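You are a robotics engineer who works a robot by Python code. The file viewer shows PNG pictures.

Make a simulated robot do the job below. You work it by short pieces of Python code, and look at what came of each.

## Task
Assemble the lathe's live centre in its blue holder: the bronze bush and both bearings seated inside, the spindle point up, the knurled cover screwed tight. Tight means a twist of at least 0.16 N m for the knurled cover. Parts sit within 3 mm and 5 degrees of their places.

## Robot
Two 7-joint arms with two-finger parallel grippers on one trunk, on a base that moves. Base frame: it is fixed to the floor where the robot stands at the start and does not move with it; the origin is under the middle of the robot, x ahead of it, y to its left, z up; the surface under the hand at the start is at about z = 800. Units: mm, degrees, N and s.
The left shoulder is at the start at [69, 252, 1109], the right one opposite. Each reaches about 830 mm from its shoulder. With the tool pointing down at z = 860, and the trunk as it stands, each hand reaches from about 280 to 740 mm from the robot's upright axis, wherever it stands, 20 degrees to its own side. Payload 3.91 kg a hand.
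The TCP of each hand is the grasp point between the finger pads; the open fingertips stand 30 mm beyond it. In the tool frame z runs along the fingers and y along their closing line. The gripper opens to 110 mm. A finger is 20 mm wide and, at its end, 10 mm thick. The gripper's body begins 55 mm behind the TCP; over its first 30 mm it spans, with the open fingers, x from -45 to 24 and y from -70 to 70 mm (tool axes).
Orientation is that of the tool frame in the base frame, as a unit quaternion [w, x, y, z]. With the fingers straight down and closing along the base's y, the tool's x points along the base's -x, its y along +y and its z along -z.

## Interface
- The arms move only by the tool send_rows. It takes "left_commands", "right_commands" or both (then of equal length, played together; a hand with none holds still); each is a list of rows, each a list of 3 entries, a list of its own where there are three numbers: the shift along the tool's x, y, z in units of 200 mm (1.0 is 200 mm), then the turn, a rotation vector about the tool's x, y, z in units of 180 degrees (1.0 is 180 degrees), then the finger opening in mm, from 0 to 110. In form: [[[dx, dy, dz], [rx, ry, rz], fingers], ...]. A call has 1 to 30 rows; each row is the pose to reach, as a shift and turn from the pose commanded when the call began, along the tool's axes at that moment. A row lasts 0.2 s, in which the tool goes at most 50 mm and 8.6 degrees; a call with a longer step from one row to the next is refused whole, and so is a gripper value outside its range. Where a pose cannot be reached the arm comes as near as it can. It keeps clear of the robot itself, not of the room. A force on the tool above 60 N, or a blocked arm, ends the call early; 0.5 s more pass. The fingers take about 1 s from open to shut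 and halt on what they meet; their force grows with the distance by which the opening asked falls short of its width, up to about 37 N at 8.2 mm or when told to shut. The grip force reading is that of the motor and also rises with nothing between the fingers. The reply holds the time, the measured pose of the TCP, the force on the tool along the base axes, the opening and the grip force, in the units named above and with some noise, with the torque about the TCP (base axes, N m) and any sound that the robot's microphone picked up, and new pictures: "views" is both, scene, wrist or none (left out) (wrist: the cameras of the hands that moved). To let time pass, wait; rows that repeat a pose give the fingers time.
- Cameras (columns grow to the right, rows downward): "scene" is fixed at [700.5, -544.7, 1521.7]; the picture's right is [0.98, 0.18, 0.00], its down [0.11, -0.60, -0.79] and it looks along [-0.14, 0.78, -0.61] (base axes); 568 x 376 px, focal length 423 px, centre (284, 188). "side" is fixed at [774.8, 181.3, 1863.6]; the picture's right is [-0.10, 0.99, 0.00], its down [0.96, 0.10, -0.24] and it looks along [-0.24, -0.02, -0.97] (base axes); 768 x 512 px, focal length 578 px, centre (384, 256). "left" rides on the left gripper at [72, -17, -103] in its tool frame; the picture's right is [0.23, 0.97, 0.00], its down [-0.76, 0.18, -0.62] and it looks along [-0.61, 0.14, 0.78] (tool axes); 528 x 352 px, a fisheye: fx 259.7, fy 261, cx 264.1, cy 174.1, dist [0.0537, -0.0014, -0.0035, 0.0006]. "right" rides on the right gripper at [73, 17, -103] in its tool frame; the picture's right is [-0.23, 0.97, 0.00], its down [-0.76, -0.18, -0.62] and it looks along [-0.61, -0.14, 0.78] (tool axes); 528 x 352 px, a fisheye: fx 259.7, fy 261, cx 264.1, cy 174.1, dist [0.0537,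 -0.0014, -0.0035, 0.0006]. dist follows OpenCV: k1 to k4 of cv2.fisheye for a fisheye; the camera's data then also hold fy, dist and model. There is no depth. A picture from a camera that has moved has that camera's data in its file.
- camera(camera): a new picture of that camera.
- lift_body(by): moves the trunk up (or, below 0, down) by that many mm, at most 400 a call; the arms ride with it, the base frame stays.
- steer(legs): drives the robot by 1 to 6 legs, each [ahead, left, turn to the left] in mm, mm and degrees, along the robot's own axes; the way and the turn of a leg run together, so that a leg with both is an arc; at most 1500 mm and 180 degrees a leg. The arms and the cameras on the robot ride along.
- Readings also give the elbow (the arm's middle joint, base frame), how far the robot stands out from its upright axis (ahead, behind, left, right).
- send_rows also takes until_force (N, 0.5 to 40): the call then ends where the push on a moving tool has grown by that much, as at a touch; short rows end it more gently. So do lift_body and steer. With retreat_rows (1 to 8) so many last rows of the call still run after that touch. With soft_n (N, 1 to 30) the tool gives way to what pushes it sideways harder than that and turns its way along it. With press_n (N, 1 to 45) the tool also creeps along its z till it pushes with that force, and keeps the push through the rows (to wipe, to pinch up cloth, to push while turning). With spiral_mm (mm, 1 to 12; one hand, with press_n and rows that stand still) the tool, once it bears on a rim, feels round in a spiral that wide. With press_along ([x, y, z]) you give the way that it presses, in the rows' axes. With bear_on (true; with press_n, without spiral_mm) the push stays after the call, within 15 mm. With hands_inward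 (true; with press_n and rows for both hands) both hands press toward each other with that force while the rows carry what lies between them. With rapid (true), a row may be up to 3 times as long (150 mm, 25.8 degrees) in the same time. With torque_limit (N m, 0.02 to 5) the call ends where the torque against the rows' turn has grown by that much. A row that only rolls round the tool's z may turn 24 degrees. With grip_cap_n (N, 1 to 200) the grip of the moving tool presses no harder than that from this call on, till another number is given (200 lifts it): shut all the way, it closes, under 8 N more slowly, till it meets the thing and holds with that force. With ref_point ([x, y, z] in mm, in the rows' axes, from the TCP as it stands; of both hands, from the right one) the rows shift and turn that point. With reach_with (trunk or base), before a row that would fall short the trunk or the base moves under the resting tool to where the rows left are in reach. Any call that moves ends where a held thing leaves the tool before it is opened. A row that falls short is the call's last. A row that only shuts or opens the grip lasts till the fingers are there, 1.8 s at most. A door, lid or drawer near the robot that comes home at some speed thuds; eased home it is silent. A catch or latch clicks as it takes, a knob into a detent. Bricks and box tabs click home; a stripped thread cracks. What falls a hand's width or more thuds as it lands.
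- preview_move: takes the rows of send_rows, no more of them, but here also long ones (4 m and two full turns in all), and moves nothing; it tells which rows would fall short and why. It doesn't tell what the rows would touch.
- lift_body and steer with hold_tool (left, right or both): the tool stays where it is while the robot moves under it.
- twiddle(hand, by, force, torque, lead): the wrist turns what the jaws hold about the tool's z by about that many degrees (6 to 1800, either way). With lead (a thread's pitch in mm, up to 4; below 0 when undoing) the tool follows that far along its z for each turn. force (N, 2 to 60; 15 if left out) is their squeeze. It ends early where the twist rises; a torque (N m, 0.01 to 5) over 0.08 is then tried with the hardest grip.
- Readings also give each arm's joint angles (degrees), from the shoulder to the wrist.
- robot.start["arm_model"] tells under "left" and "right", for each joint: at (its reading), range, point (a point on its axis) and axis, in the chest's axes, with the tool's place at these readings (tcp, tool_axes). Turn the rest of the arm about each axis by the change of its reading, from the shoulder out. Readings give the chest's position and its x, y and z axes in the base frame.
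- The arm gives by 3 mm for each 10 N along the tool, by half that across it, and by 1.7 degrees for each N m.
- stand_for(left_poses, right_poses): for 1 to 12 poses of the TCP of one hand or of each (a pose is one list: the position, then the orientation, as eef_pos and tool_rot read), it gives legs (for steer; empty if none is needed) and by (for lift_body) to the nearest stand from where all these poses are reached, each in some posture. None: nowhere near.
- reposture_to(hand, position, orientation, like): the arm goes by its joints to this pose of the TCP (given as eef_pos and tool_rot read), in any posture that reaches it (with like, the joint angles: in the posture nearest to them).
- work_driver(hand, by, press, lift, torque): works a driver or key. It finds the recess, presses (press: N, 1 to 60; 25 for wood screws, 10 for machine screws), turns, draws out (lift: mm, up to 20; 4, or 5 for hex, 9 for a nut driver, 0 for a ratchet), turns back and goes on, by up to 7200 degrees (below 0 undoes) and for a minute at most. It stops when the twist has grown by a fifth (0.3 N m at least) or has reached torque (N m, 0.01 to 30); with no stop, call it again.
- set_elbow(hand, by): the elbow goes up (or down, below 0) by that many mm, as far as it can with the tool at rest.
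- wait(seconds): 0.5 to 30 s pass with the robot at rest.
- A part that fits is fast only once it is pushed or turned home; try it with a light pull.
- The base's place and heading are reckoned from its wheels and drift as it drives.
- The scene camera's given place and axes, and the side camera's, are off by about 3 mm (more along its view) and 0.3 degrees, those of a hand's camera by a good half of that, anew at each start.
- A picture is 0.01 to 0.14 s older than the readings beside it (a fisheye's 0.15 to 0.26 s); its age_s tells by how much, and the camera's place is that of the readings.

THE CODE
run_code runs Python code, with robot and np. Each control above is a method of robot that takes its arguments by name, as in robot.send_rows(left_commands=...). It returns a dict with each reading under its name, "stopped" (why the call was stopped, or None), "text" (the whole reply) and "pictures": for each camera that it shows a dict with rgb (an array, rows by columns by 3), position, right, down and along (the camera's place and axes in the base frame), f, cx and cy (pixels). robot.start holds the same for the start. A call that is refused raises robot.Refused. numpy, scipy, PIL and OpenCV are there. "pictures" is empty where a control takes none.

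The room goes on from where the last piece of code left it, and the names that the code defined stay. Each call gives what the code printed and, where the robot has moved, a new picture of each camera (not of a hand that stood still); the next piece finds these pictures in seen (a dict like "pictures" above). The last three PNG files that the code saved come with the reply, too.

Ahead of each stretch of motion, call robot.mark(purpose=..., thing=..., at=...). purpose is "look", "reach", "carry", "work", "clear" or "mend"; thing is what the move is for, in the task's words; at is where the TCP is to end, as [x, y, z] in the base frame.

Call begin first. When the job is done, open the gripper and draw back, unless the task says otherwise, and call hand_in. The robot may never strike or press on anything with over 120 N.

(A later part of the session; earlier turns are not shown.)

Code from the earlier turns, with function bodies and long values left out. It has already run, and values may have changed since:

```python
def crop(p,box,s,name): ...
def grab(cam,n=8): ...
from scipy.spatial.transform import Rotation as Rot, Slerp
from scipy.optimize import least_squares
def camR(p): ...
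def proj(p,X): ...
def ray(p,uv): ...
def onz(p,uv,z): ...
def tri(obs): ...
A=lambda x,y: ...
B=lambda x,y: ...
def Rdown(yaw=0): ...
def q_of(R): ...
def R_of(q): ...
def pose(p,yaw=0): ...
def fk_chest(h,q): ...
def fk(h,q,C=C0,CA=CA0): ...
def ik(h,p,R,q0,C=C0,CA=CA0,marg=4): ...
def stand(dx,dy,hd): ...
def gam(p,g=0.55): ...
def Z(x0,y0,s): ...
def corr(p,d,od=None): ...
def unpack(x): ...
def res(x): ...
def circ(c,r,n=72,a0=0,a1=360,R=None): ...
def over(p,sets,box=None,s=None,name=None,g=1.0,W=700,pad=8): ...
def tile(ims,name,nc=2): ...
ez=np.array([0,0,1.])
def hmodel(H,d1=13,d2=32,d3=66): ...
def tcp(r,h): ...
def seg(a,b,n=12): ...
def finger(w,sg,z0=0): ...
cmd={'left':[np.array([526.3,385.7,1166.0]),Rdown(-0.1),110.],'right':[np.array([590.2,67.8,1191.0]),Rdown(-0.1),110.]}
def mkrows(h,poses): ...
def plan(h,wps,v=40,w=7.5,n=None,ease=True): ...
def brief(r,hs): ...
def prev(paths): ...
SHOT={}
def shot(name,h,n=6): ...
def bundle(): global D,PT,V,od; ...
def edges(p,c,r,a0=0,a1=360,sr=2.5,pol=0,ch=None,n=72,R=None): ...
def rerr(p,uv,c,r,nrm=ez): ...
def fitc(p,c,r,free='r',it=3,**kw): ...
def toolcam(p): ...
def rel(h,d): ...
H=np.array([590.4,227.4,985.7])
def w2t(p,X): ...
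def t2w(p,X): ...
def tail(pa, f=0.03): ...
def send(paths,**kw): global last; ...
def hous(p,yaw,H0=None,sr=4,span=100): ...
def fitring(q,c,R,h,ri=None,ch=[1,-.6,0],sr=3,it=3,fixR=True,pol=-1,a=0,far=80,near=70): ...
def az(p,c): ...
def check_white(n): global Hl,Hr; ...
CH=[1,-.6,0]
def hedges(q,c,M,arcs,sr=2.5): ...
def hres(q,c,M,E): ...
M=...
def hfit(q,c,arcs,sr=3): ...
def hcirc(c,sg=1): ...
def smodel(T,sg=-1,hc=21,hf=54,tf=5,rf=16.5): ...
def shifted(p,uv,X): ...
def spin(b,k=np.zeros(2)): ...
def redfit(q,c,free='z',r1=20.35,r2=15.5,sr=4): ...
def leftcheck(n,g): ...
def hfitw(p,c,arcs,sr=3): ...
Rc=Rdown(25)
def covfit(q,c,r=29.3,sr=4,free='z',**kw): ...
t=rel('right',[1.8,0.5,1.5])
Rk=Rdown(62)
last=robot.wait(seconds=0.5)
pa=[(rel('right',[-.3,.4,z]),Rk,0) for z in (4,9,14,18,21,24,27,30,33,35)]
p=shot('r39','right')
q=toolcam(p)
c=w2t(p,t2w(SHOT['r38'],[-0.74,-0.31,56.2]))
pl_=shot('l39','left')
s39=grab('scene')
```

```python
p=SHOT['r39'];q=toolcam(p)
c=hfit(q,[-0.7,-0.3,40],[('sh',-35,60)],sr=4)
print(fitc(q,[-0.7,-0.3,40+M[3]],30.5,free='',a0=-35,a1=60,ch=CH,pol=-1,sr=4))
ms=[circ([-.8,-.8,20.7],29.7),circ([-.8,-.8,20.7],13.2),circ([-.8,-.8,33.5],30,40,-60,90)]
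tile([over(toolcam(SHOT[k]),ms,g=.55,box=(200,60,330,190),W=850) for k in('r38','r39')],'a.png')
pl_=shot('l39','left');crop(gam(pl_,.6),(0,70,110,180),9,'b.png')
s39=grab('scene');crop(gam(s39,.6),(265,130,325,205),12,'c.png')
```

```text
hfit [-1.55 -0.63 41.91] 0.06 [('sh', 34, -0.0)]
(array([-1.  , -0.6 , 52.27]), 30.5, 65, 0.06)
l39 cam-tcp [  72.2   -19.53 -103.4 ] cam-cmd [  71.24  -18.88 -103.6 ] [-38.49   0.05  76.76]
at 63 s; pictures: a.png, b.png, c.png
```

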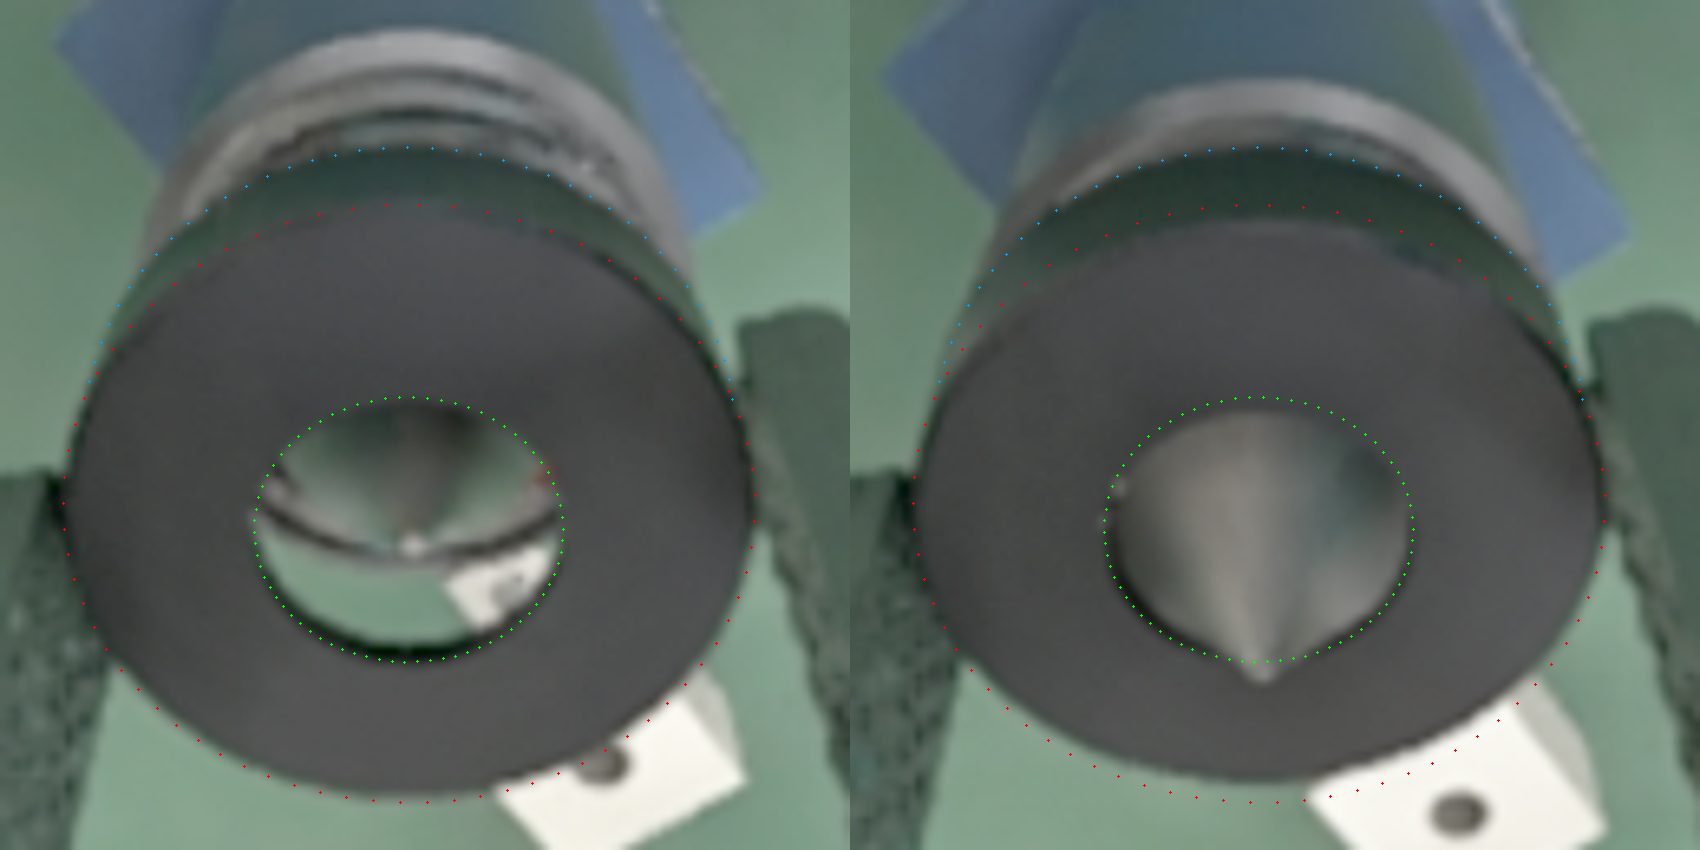

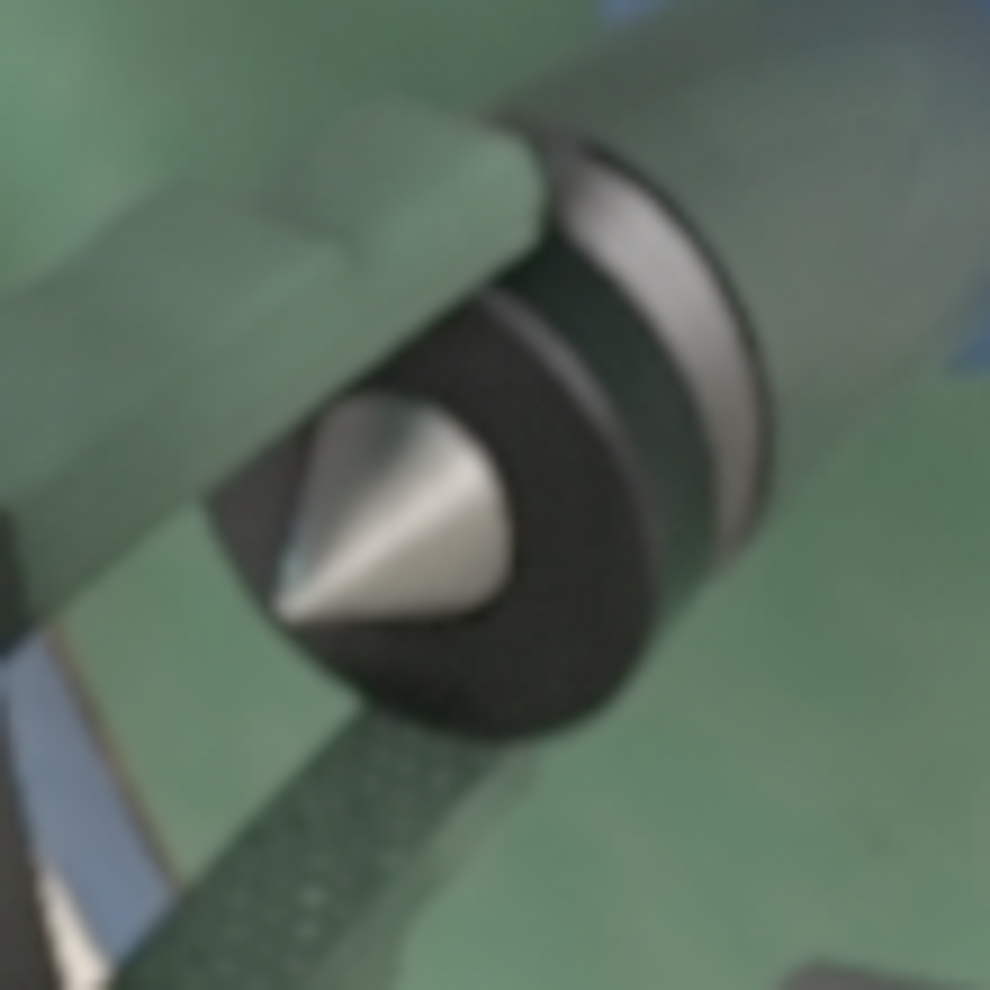

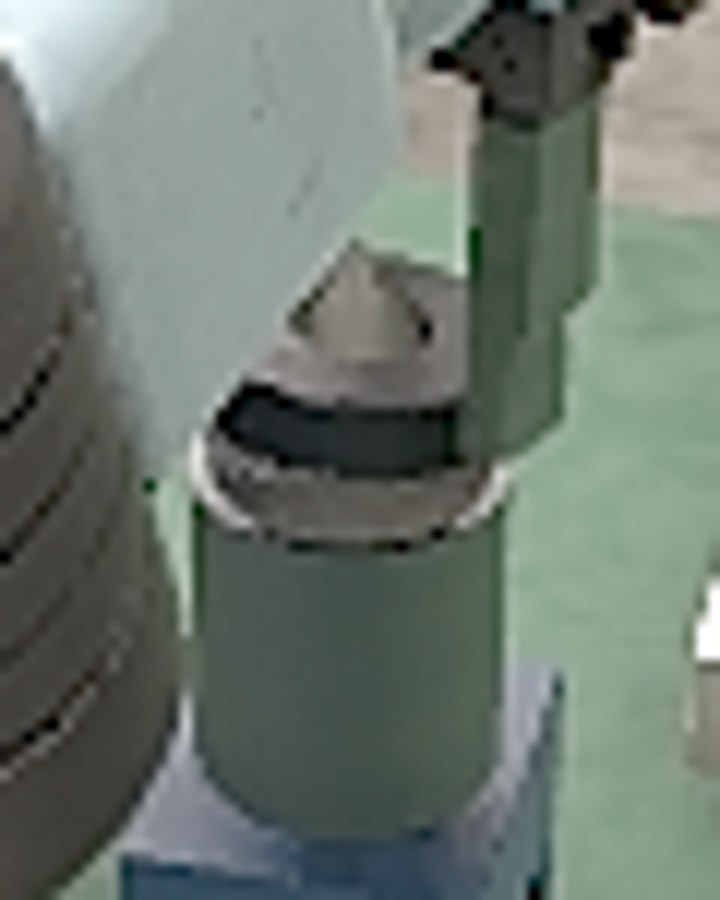

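```python
def covtilt(q,c=[-.8,-.8,20.8],t=[0,0]):
    x=np.r_[c,t].astype(float)
    for it in range(3):
        R=Rot.from_euler('xy',x[3:],degrees=True)
        e=np.vstack([edges(q,x[:3],29.7,a0,a1,ch=[.5,-1,.5],pol=-1,sr=3.5 if it==0 else 2,R=R) for a0,a1 in((-55,75),(120,255))])
        def f(y):
            n=Rot.from_euler('xy',y[3:],degrees=True).apply(ez);return np.r_[rerr(q,e,y[:3],29.7,n),y[3]*.5]
        s=least_squares(f,x,loss='cauchy',f_scale=.2);x=s.x
    print('cover centre',x[:3],'tilt',x[3:],round(float(np.median(abs(s.fun))),2));return x
for k,t in(('r37',0),('r38',0),('r39',4)): covtilt(toolcam(SHOT[k]),t=[0,t])
robot.mark(purpose='mend',thing='knurled cover',at=[589.3,226,1016])
pa=[(rel('right',d),Rk,0) for d in ([.8,.2,.3],[1,.25,2],[1,.25,4],[1,.25,6],[1,.25,8],[1,.25,10],[1,.25,12],[1,.25,14],[1,.25,16],[1,.25,18])]
r=send({'right':pa},until_force=8)
p=shot('r40','right');q=toolcam(p)
tile([over(toolcam(SHOT[k]),ms,g=.55,box=(200,60,330,190),W=850) for k in('r39','r40')],'a.png')
pl_=shot('l40','left');crop(gam(pl_,.6),(0,70,110,180),9,'b.png')
s40=grab('scene');crop(gam(s40,.6),(265,130,325,205),12,'c.png')
covtilt(q,t=[0,2])
```

```text
cover centre [-0.61 -0.71 20.89] tilt [ 0.27 -0.47] 0.09
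cover centre [-0.53 -0.72 20.76] tilt [ 0.04 -0.16] 0.09
cover centre [-0.82 -0.79 20.76] tilt [-0.02  4.95] 0.08
t 65.6 stopped: stopped in row 9 (right hand): the force on the tool changed by as much as was asked; the commanded pose now lies on the row's line, as far along as the tool got
  right [ 588.3  227.3 1018.1] rpy [ 0.18  0.29 61.85] F [-2.1, -0.3, 0.1] T [0.02, 0.09, -0.01] w 59.4 gf 18.1 q [130.0, 0.7, -84.9, 89.6, -78.8, 95.4, -152.0]
  | right joints allow a turn about the tool's z of: [340.0, -20.0]
  | chest position: [214.7, 148.6, 1118.6]
  | stopped in row 9 (right hand): the force on the tool changed by as much as was asked; the commanded pose now lies on the row's line, as far along as the tool got
r40 cam-tcp [  73.25   15.62 -103.18] cam-cmd [  72.68   15.49 -103.6 ] [-38.32   0.22 103.25]
l40 cam-tcp [  72.3   -19.56 -103.4 ] cam-cmd [  71.58  -18.77 -103.5 ] [-38.48   0.04  76.76]
cover centre [-0.2  -0.73 20.63] tilt [-0.03 -0.35] 0.08
at 66 s; pictures: scene, right, side, a.png, b.png, c.png
```

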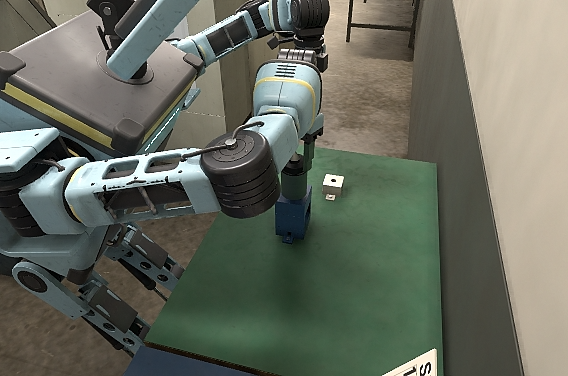

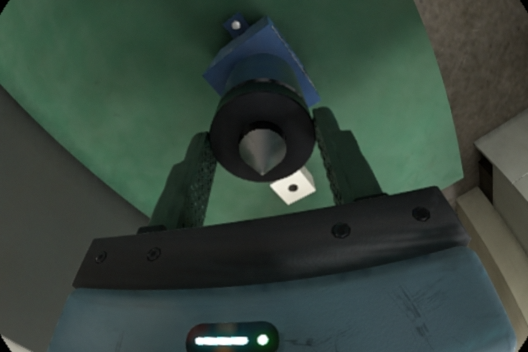

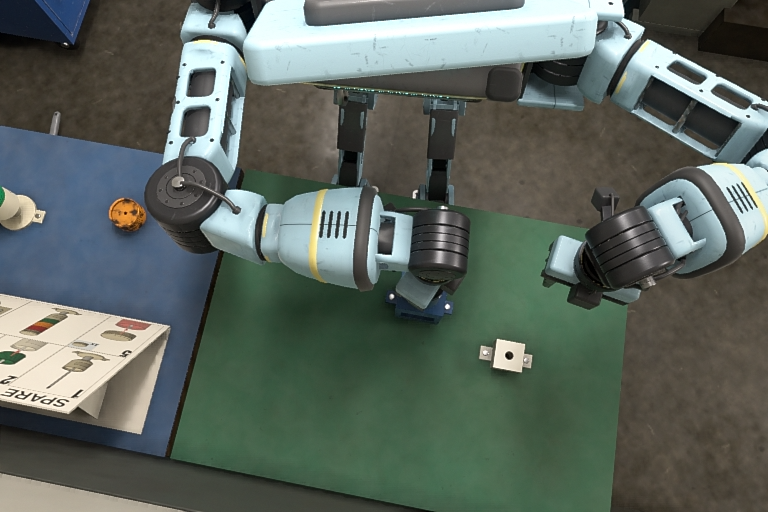

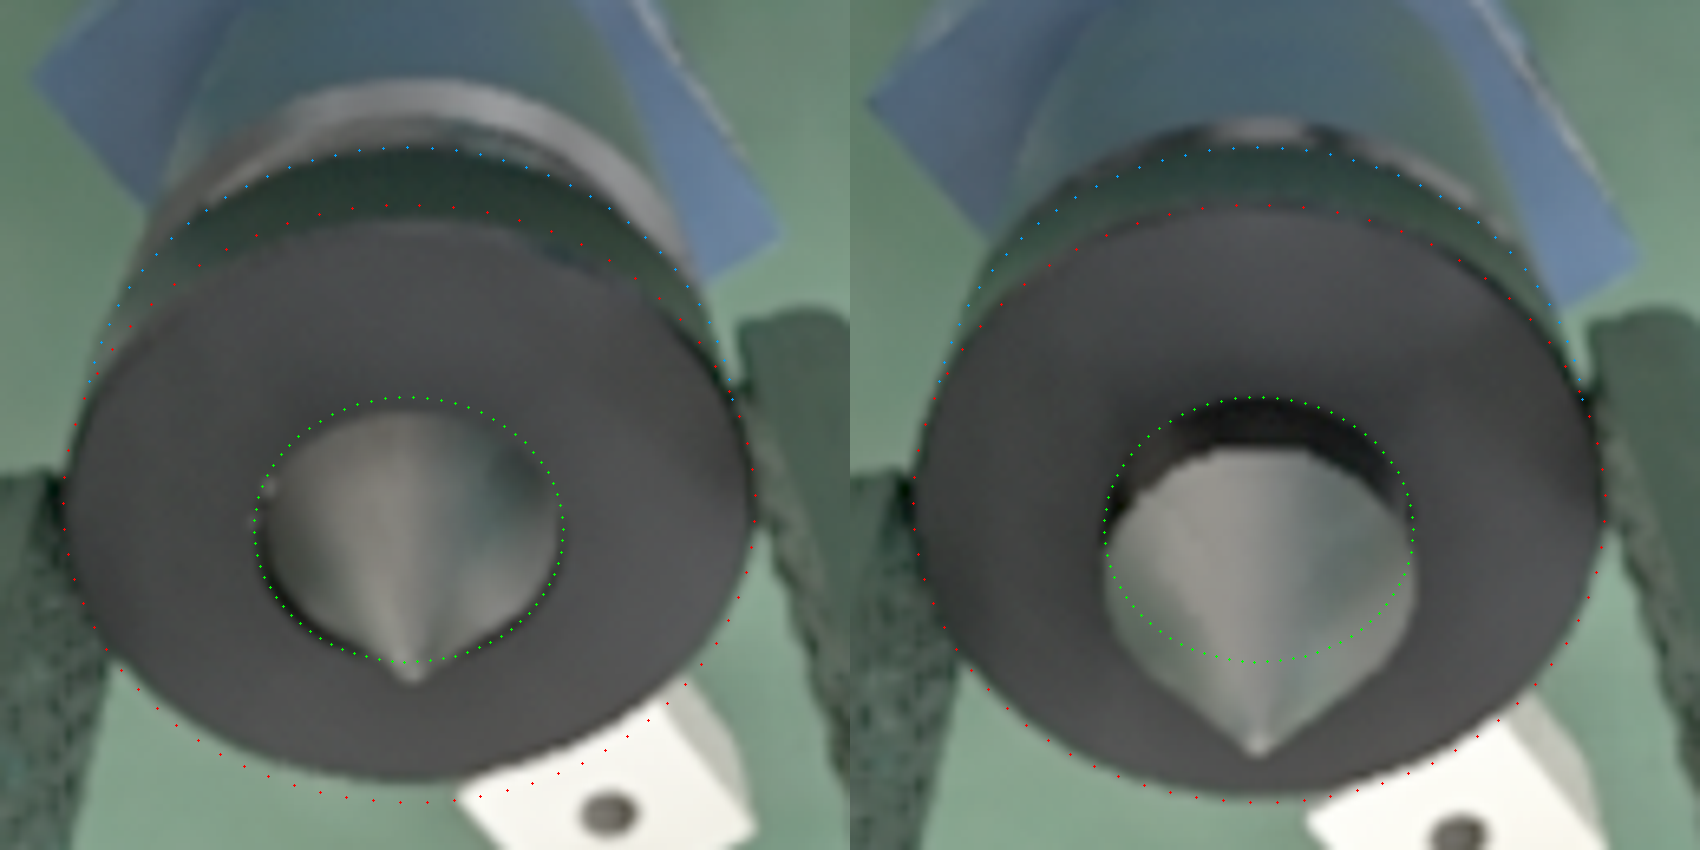

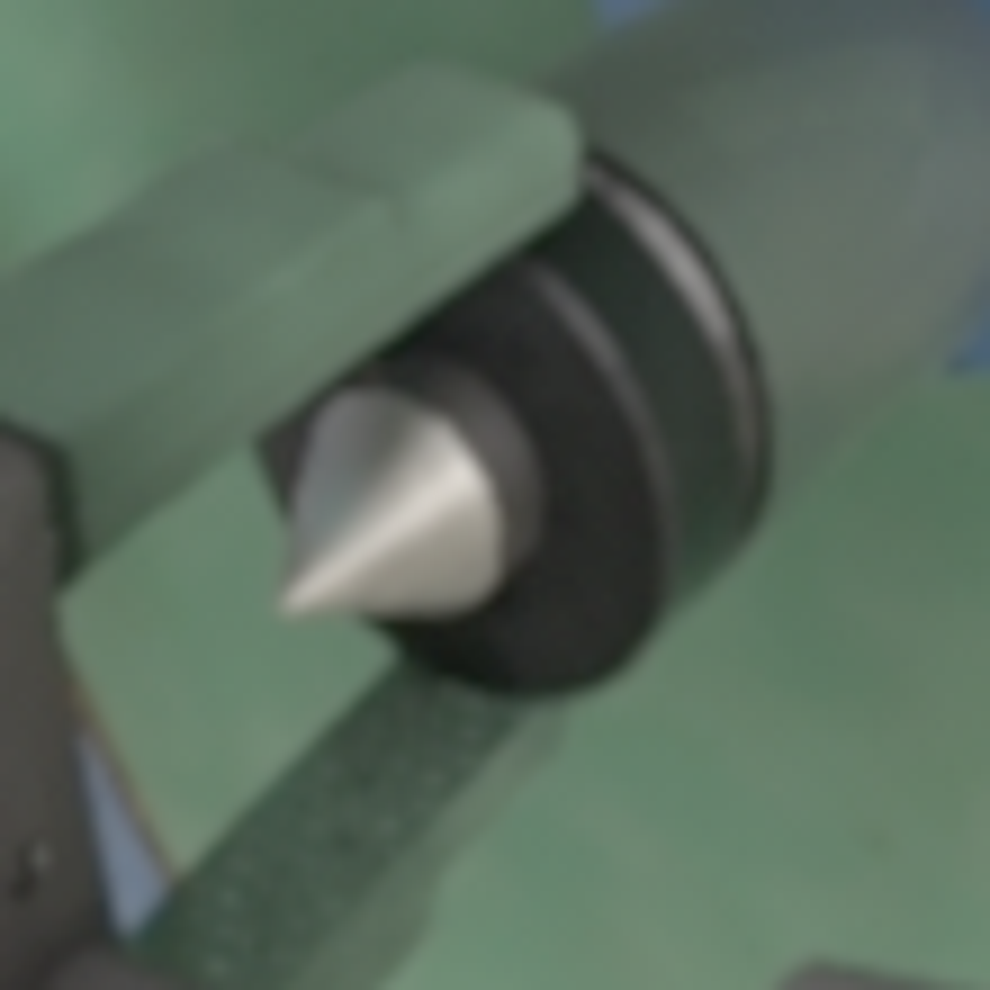

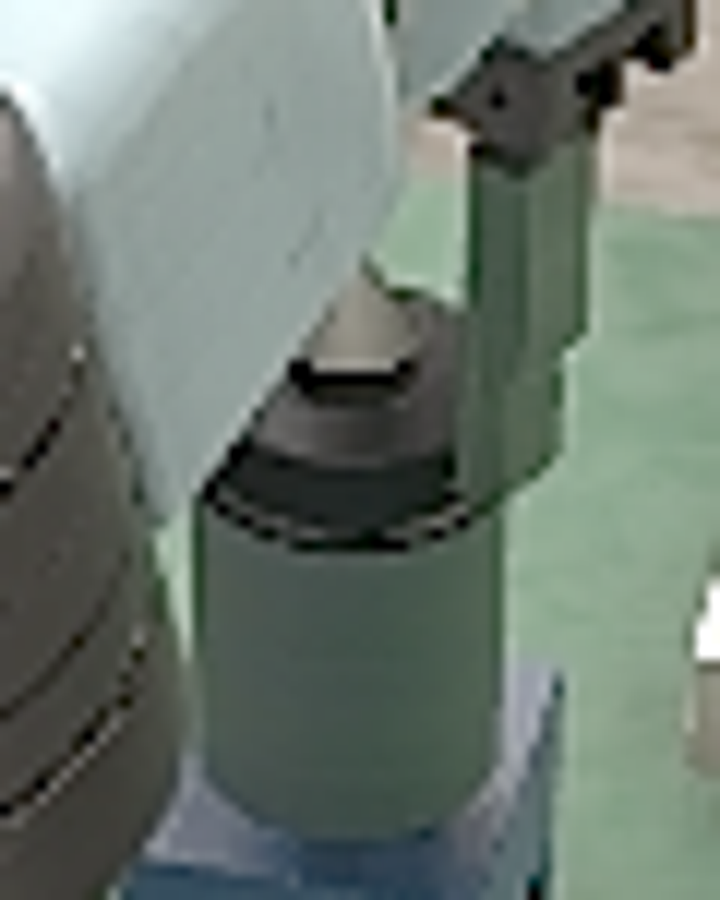

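```python
rows=[[[0,0,0],[0,0,a/180],0] for a in np.arange(1,28)*12.0]
print(robot.preview_move(right_commands=rows)['text'])
robot.mark(purpose='work',thing='knurled cover',at=[588.5,227,1013])
r=robot.send_rows(right_commands=rows,press_n=5,torque_limit=0.22,grip_cap_n=10);last=r
brief(r,['right'])
pp,RR=tcp(r,'right');cmd['right']=[pp,RR,0]
p=shot('r41','right');q=toolcam(p)
tile([over(toolcam(SHOT[k]),ms,g=.55,box=(200,60,330,190),W=850) for k in('r40','r41')],'a.png')
pl_=shot('l41','left');crop(gam(pl_,.6),(0,70,110,180),9,'b.png')
s41=grab('scene');crop(gam(s41,.6),(265,130,325,205),12,'c.png')
covtilt(q,t=[0,0])
```

```text
every row is in reach
t 71.6 stopped: None
  right [ 590.6  225.9 1016.4] rpy [ 0.24 -0.1  97.7 ] F [-3.8, 0.3, 4.8] T [0.01, 0.02, 0.04] w 59.4 gf 11.7 q [152.1, -2.1, -109.6, 89.8, -54.8, 72.7, 162.5]
  | right joints allow a turn about the tool's z of: [20.0, -340.0]
  | chest position: [216.2, 147.9, 1118.9]
r41 cam-tcp [  72.09   17.47 -102.75] cam-cmd [  72.09   17.47 -102.75] [-38.46   0.13 103.07]
l41 cam-tcp [  71.32  -15.88 -104.6 ] cam-cmd [  72.47  -18.17 -105.6 ] [-38.5    0.04  76.85]
cover centre [-0.36 -0.72 19.93] tilt [-0.34 -0.09] 0.08
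at 72 s; pictures: scene, right, side, a.png, b.png, c.png
```

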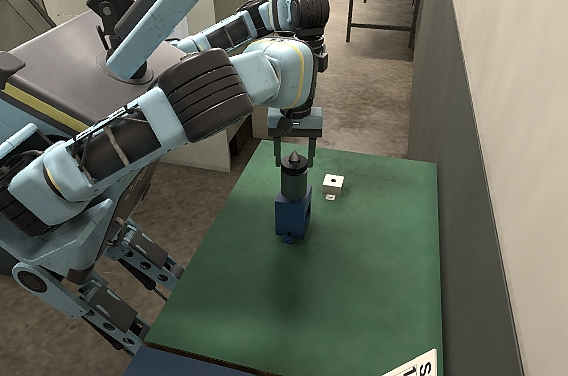

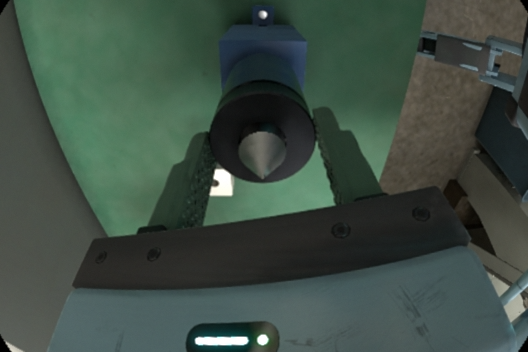

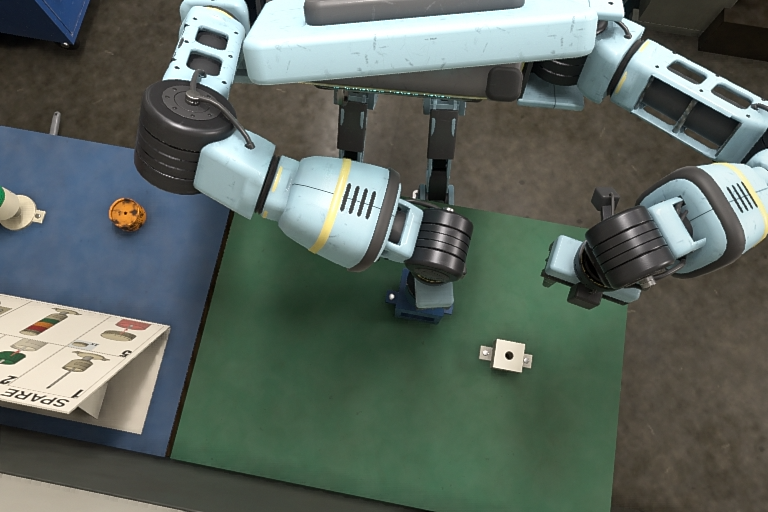

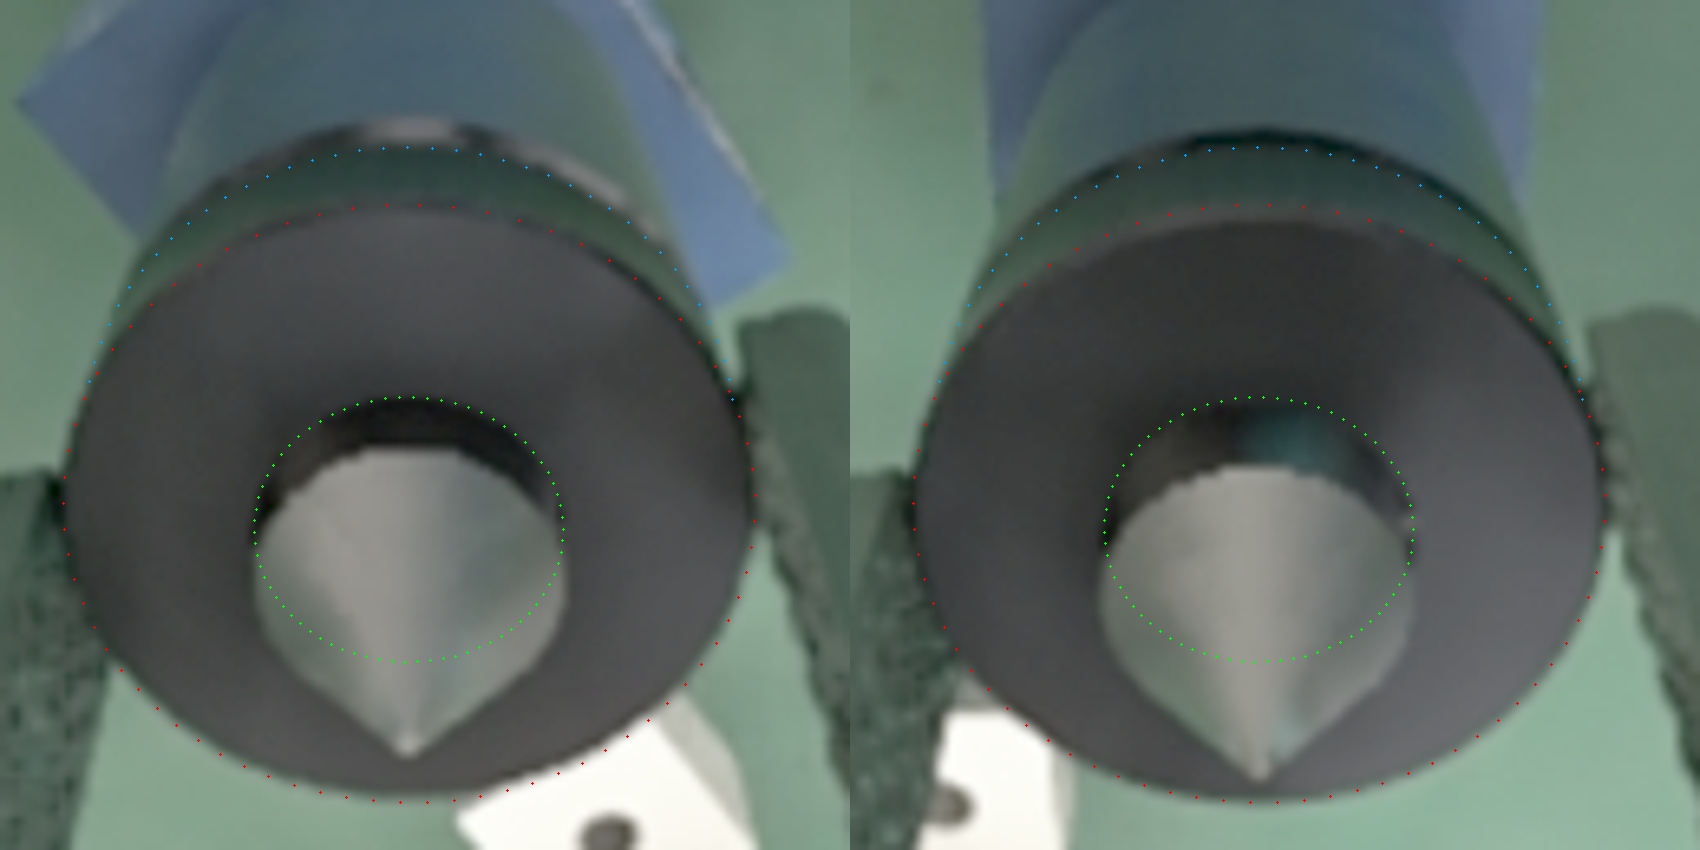

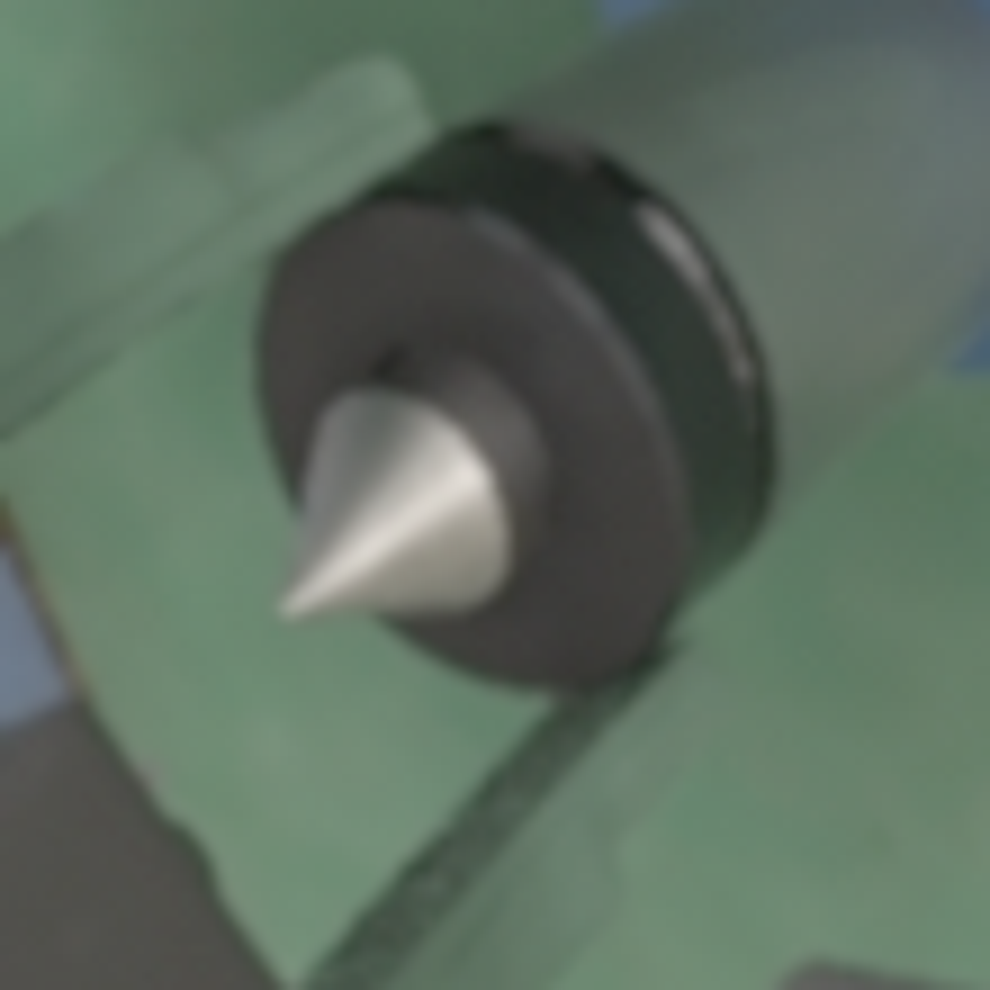

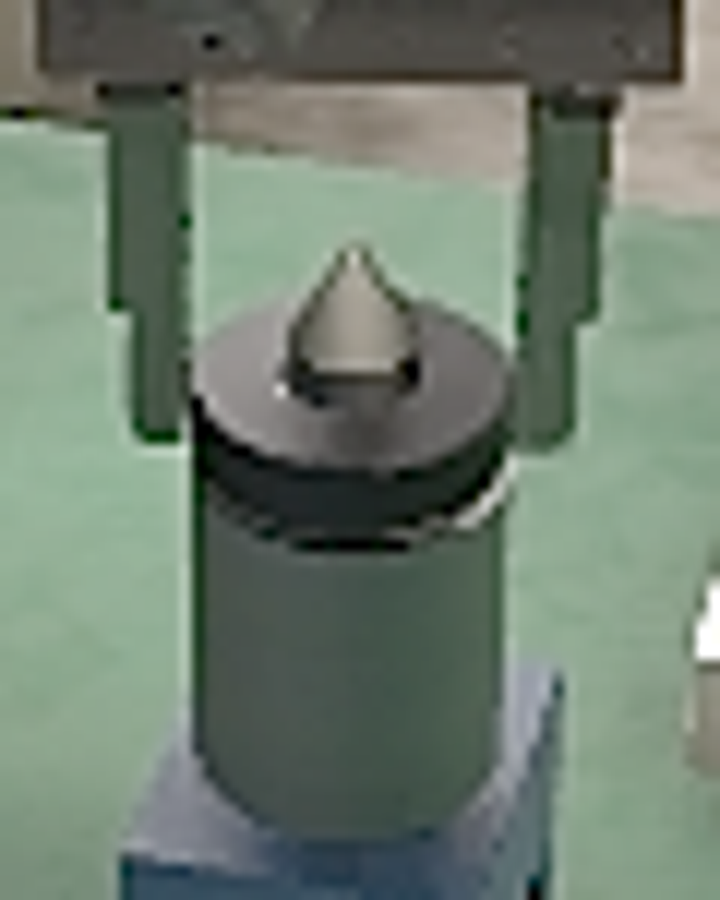

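```python
d=cmd['right'][1].inv().apply([-0.5,0,2.0])/200
rows=[[(d*.5).tolist(),[0,0,0],68]]+[[d.tolist(),[0,0,-a/180],68] for a in list(12+23.5*np.arange(0,13))+[306]]
print(robot.preview_move(right_commands=rows)['text'])
r=robot.send_rows(right_commands=[[[0,0,0],[0,0,0],68]]+rows[1:]);last=r
brief(r,['right'])
pp,RR=tcp(r,'right');cmd['right']=[pp,RR,68]
p=shot('r42','right');q=toolcam(p)
tile([over(toolcam(SHOT[k]),ms,g=.55,box=(200,60,330,190),W=850) for k in('r41','r42')],'a.png')
x=covtilt(q,t=[0,0])
```

```text
every row is in reach
Traceback (most recent call last):
  File "code59", line 5, in <module>
    r=robot.send_rows(right_commands=[[[0,0,0],[0,0,0],68]]+rows[1:]);last=r
Refused: row 2 steps farther than a row can; nothing moved
at 72 s; pictures: scene, side
```

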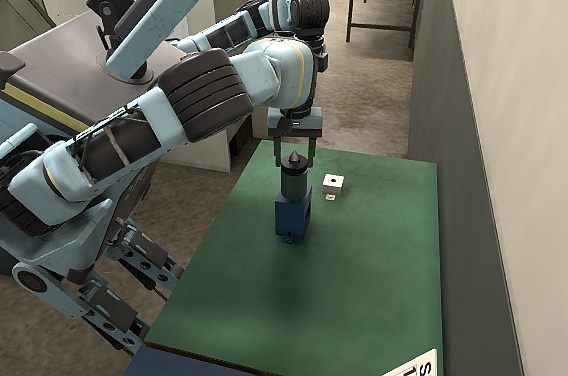

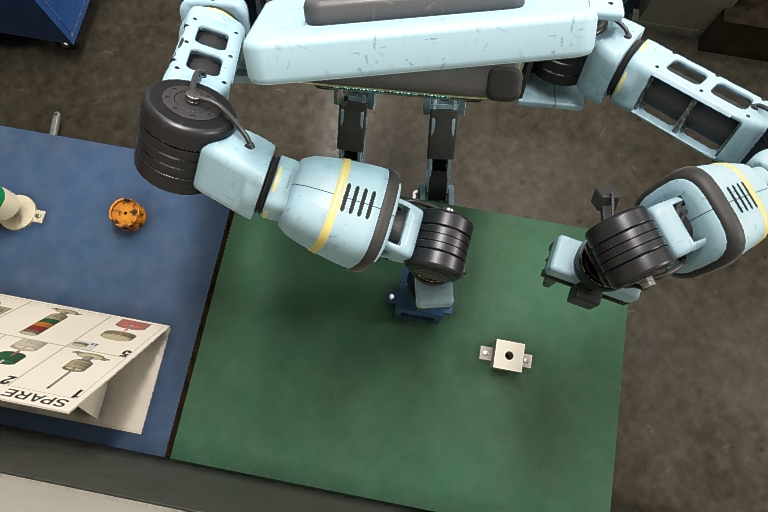

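```python
rows=[[[0,0,0],[0,0,0],68]]+[[d.tolist(),[0,0,-a/180],68] for a in list(8+23.5*np.arange(0,13))+[302]]
r=robot.send_rows(right_commands=rows);last=r
brief(r,['right'])
pp,RR=tcp(r,'right');cmd['right']=[pp,RR,68]
p=shot('r42','right');q=toolcam(p)
tile([over(toolcam(SHOT[k]),ms,g=.55,box=(200,60,330,190),W=850) for k in('r41','r42')],'a.png')
x=covtilt(q,t=[0,0])
```

```text
t 75.7 stopped: None
  right [ 589.8  226.2 1015.8] rpy [ 0.22 -0.08 40.13] F [0.3, 0.2, 0.2] T [-0.02, 0.03, -0.01] w 67.5 gf 0.1 q [128.2, 0.7, -83.3, 90.0, -80.6, 96.4, -129.7]
  | right joints allow a turn about the tool's z of: [320.0, -40.0]
  | chest position: [216.5, 147.9, 1118.9]
r42 cam-tcp [  72.18   17.15 -103.24] cam-cmd [  72.18   17.15 -103.24] [-38.51   0.18 103.29]
cover centre [ 0.3  -1.09 18.99] tilt [0.01 0.31] 0.08
at 76 s; pictures: scene, right, side, a.png
```

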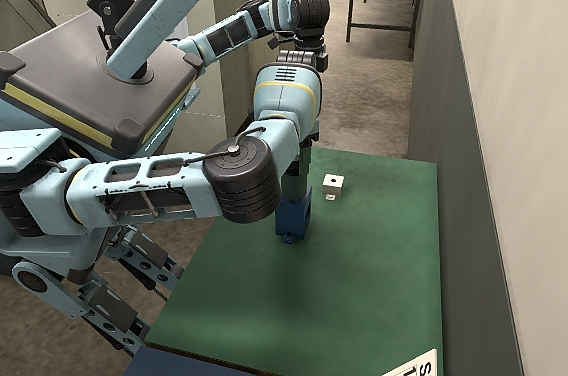

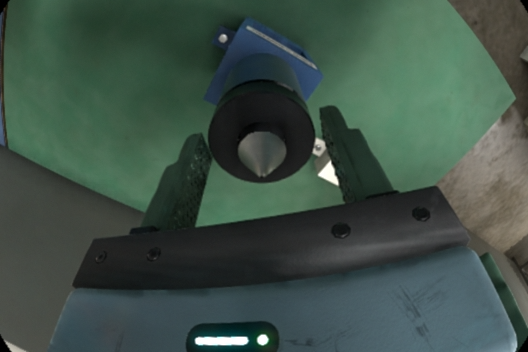

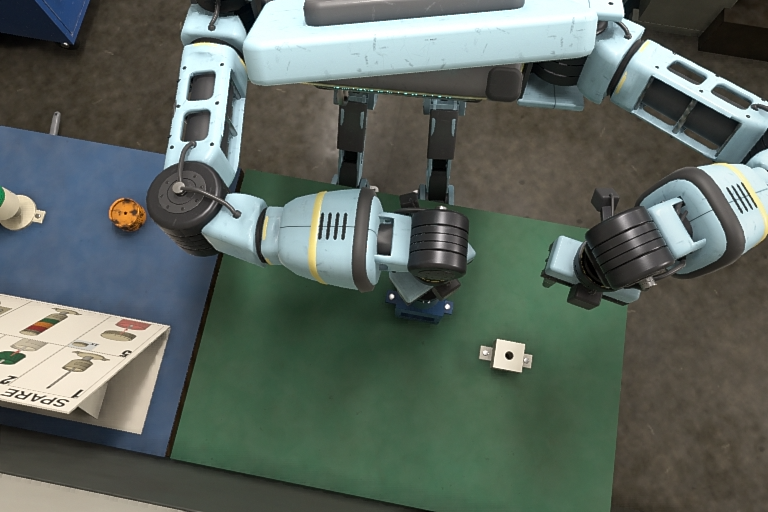

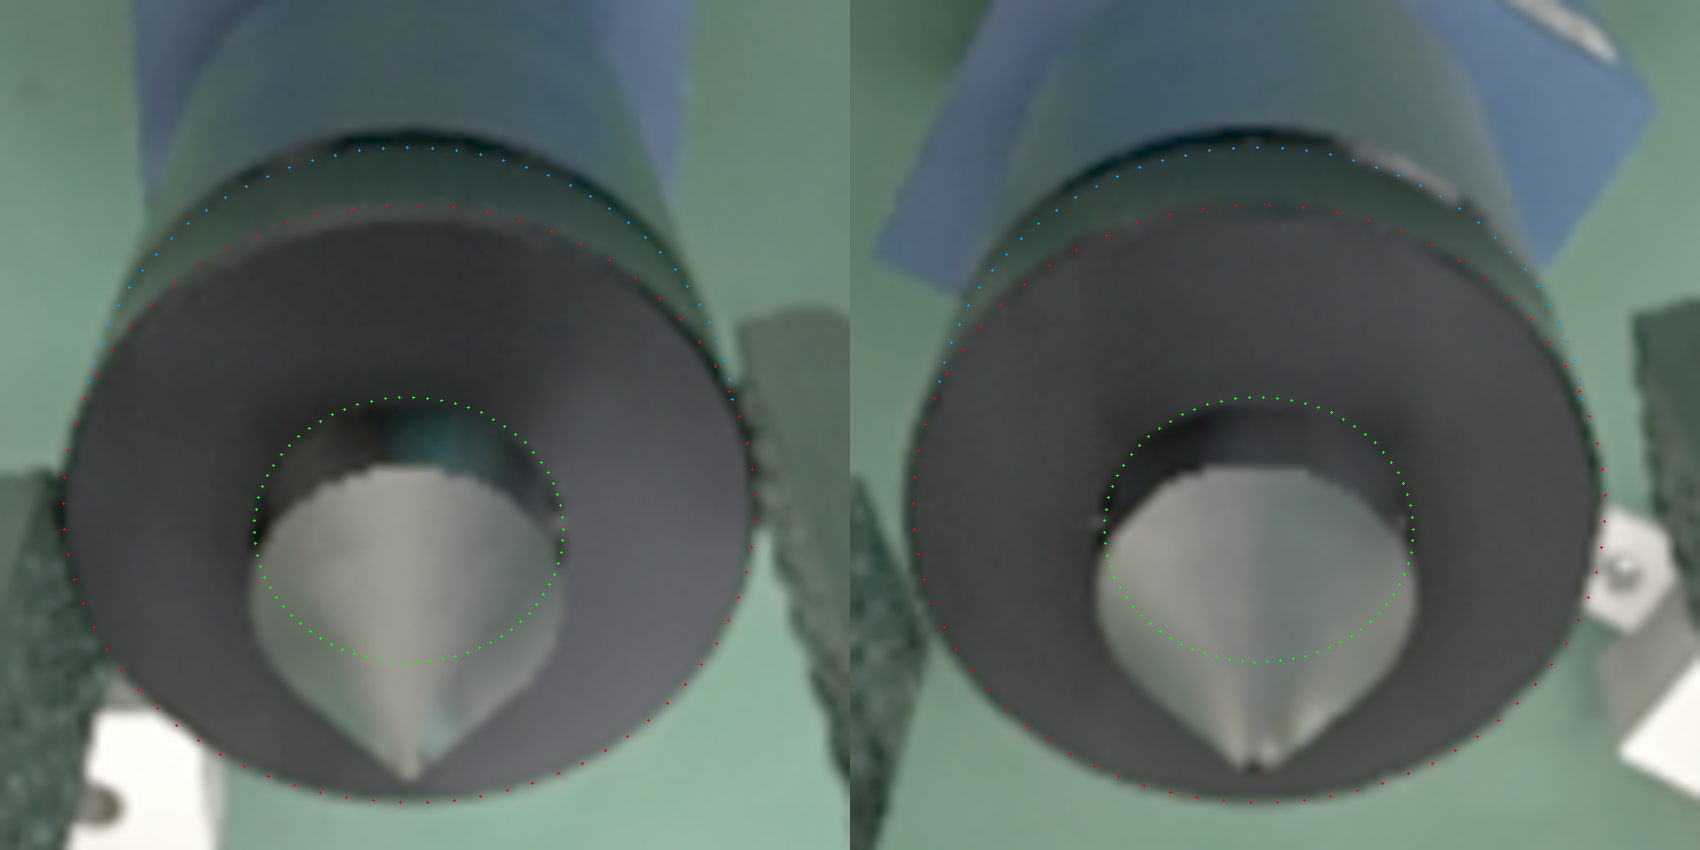

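```python
d=(np.array([0.5,-0.3,-1.5])/200).tolist()
r=robot.send_rows(right_commands=[[d,[0,0,0],65],[d,[0,0,0],0]],grip_cap_n=10);brief(r,['right'])
rows=[[[0,0,0],[0,0,a/180],0] for a in np.arange(1,31)*10.0]
r=robot.send_rows(right_commands=rows,press_n=4,torque_limit=0.22,grip_cap_n=10);last=r
brief(r,['right'])
pp,RR=tcp(r,'right');cmd['right']=[pp,RR,0]
p=shot('r43','right');q=toolcam(p)
tile([over(toolcam(SHOT[k]),ms,g=.55,box=(200,60,330,190),W=850) for k in('r42','r43')],'a.png')
pl_=shot('l43','left');crop(gam(pl_,.6),(0,70,110,180),9,'b.png')
s43=grab('scene');crop(gam(s43,.6),(265,130,325,205),12,'c.png')
covtilt(q,t=[0,0])
```

```text
t 76.7 stopped: None
  right [ 589.3  225.9 1018. ] rpy [ 0.22 -0.08 40.13] F [0.5, 0.3, 0.2] T [0.01, -0.01, 0.0] w 59.6 gf 10.1 q [128.4, 0.7, -83.2, 89.9, -80.5, 96.6, -129.8]
  | right joints allow a turn about the tool's z of: [320.0, -40.0]
  | chest position: [216.4, 147.9, 1118.9]
t 83.2 stopped: None
  right [ 589.   224.8 1014.6] rpy [-0.04 -0.48 99.66] F [-0.3, -0.4, 5.9] T [-0.02, 0.01, 0.03] w 59.6 gf 10.5 q [146.2, -0.1, -103.0, 90.4, -62.3, 77.8, 164.7]
  | right joints allow a turn about the tool's z of: [20.0, -340.0]
  | chest position: [216.1, 147.9, 1118.9]
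r43 cam-tcp [  70.     16.75 -104.31] cam-cmd [  70.     16.75 -104.31] [-38.59  -0.02 103.25]
l43 cam-tcp [  71.71  -17.53 -103.9 ] cam-cmd [  71.44  -18.52 -104.8 ] [-38.54   0.08  76.78]
cover centre [-0.21 -0.74 20.5 ] tilt [-0.3  -0.01] 0.08
at 83 s; pictures: scene, right, side, a.png, b.png, c.png
```

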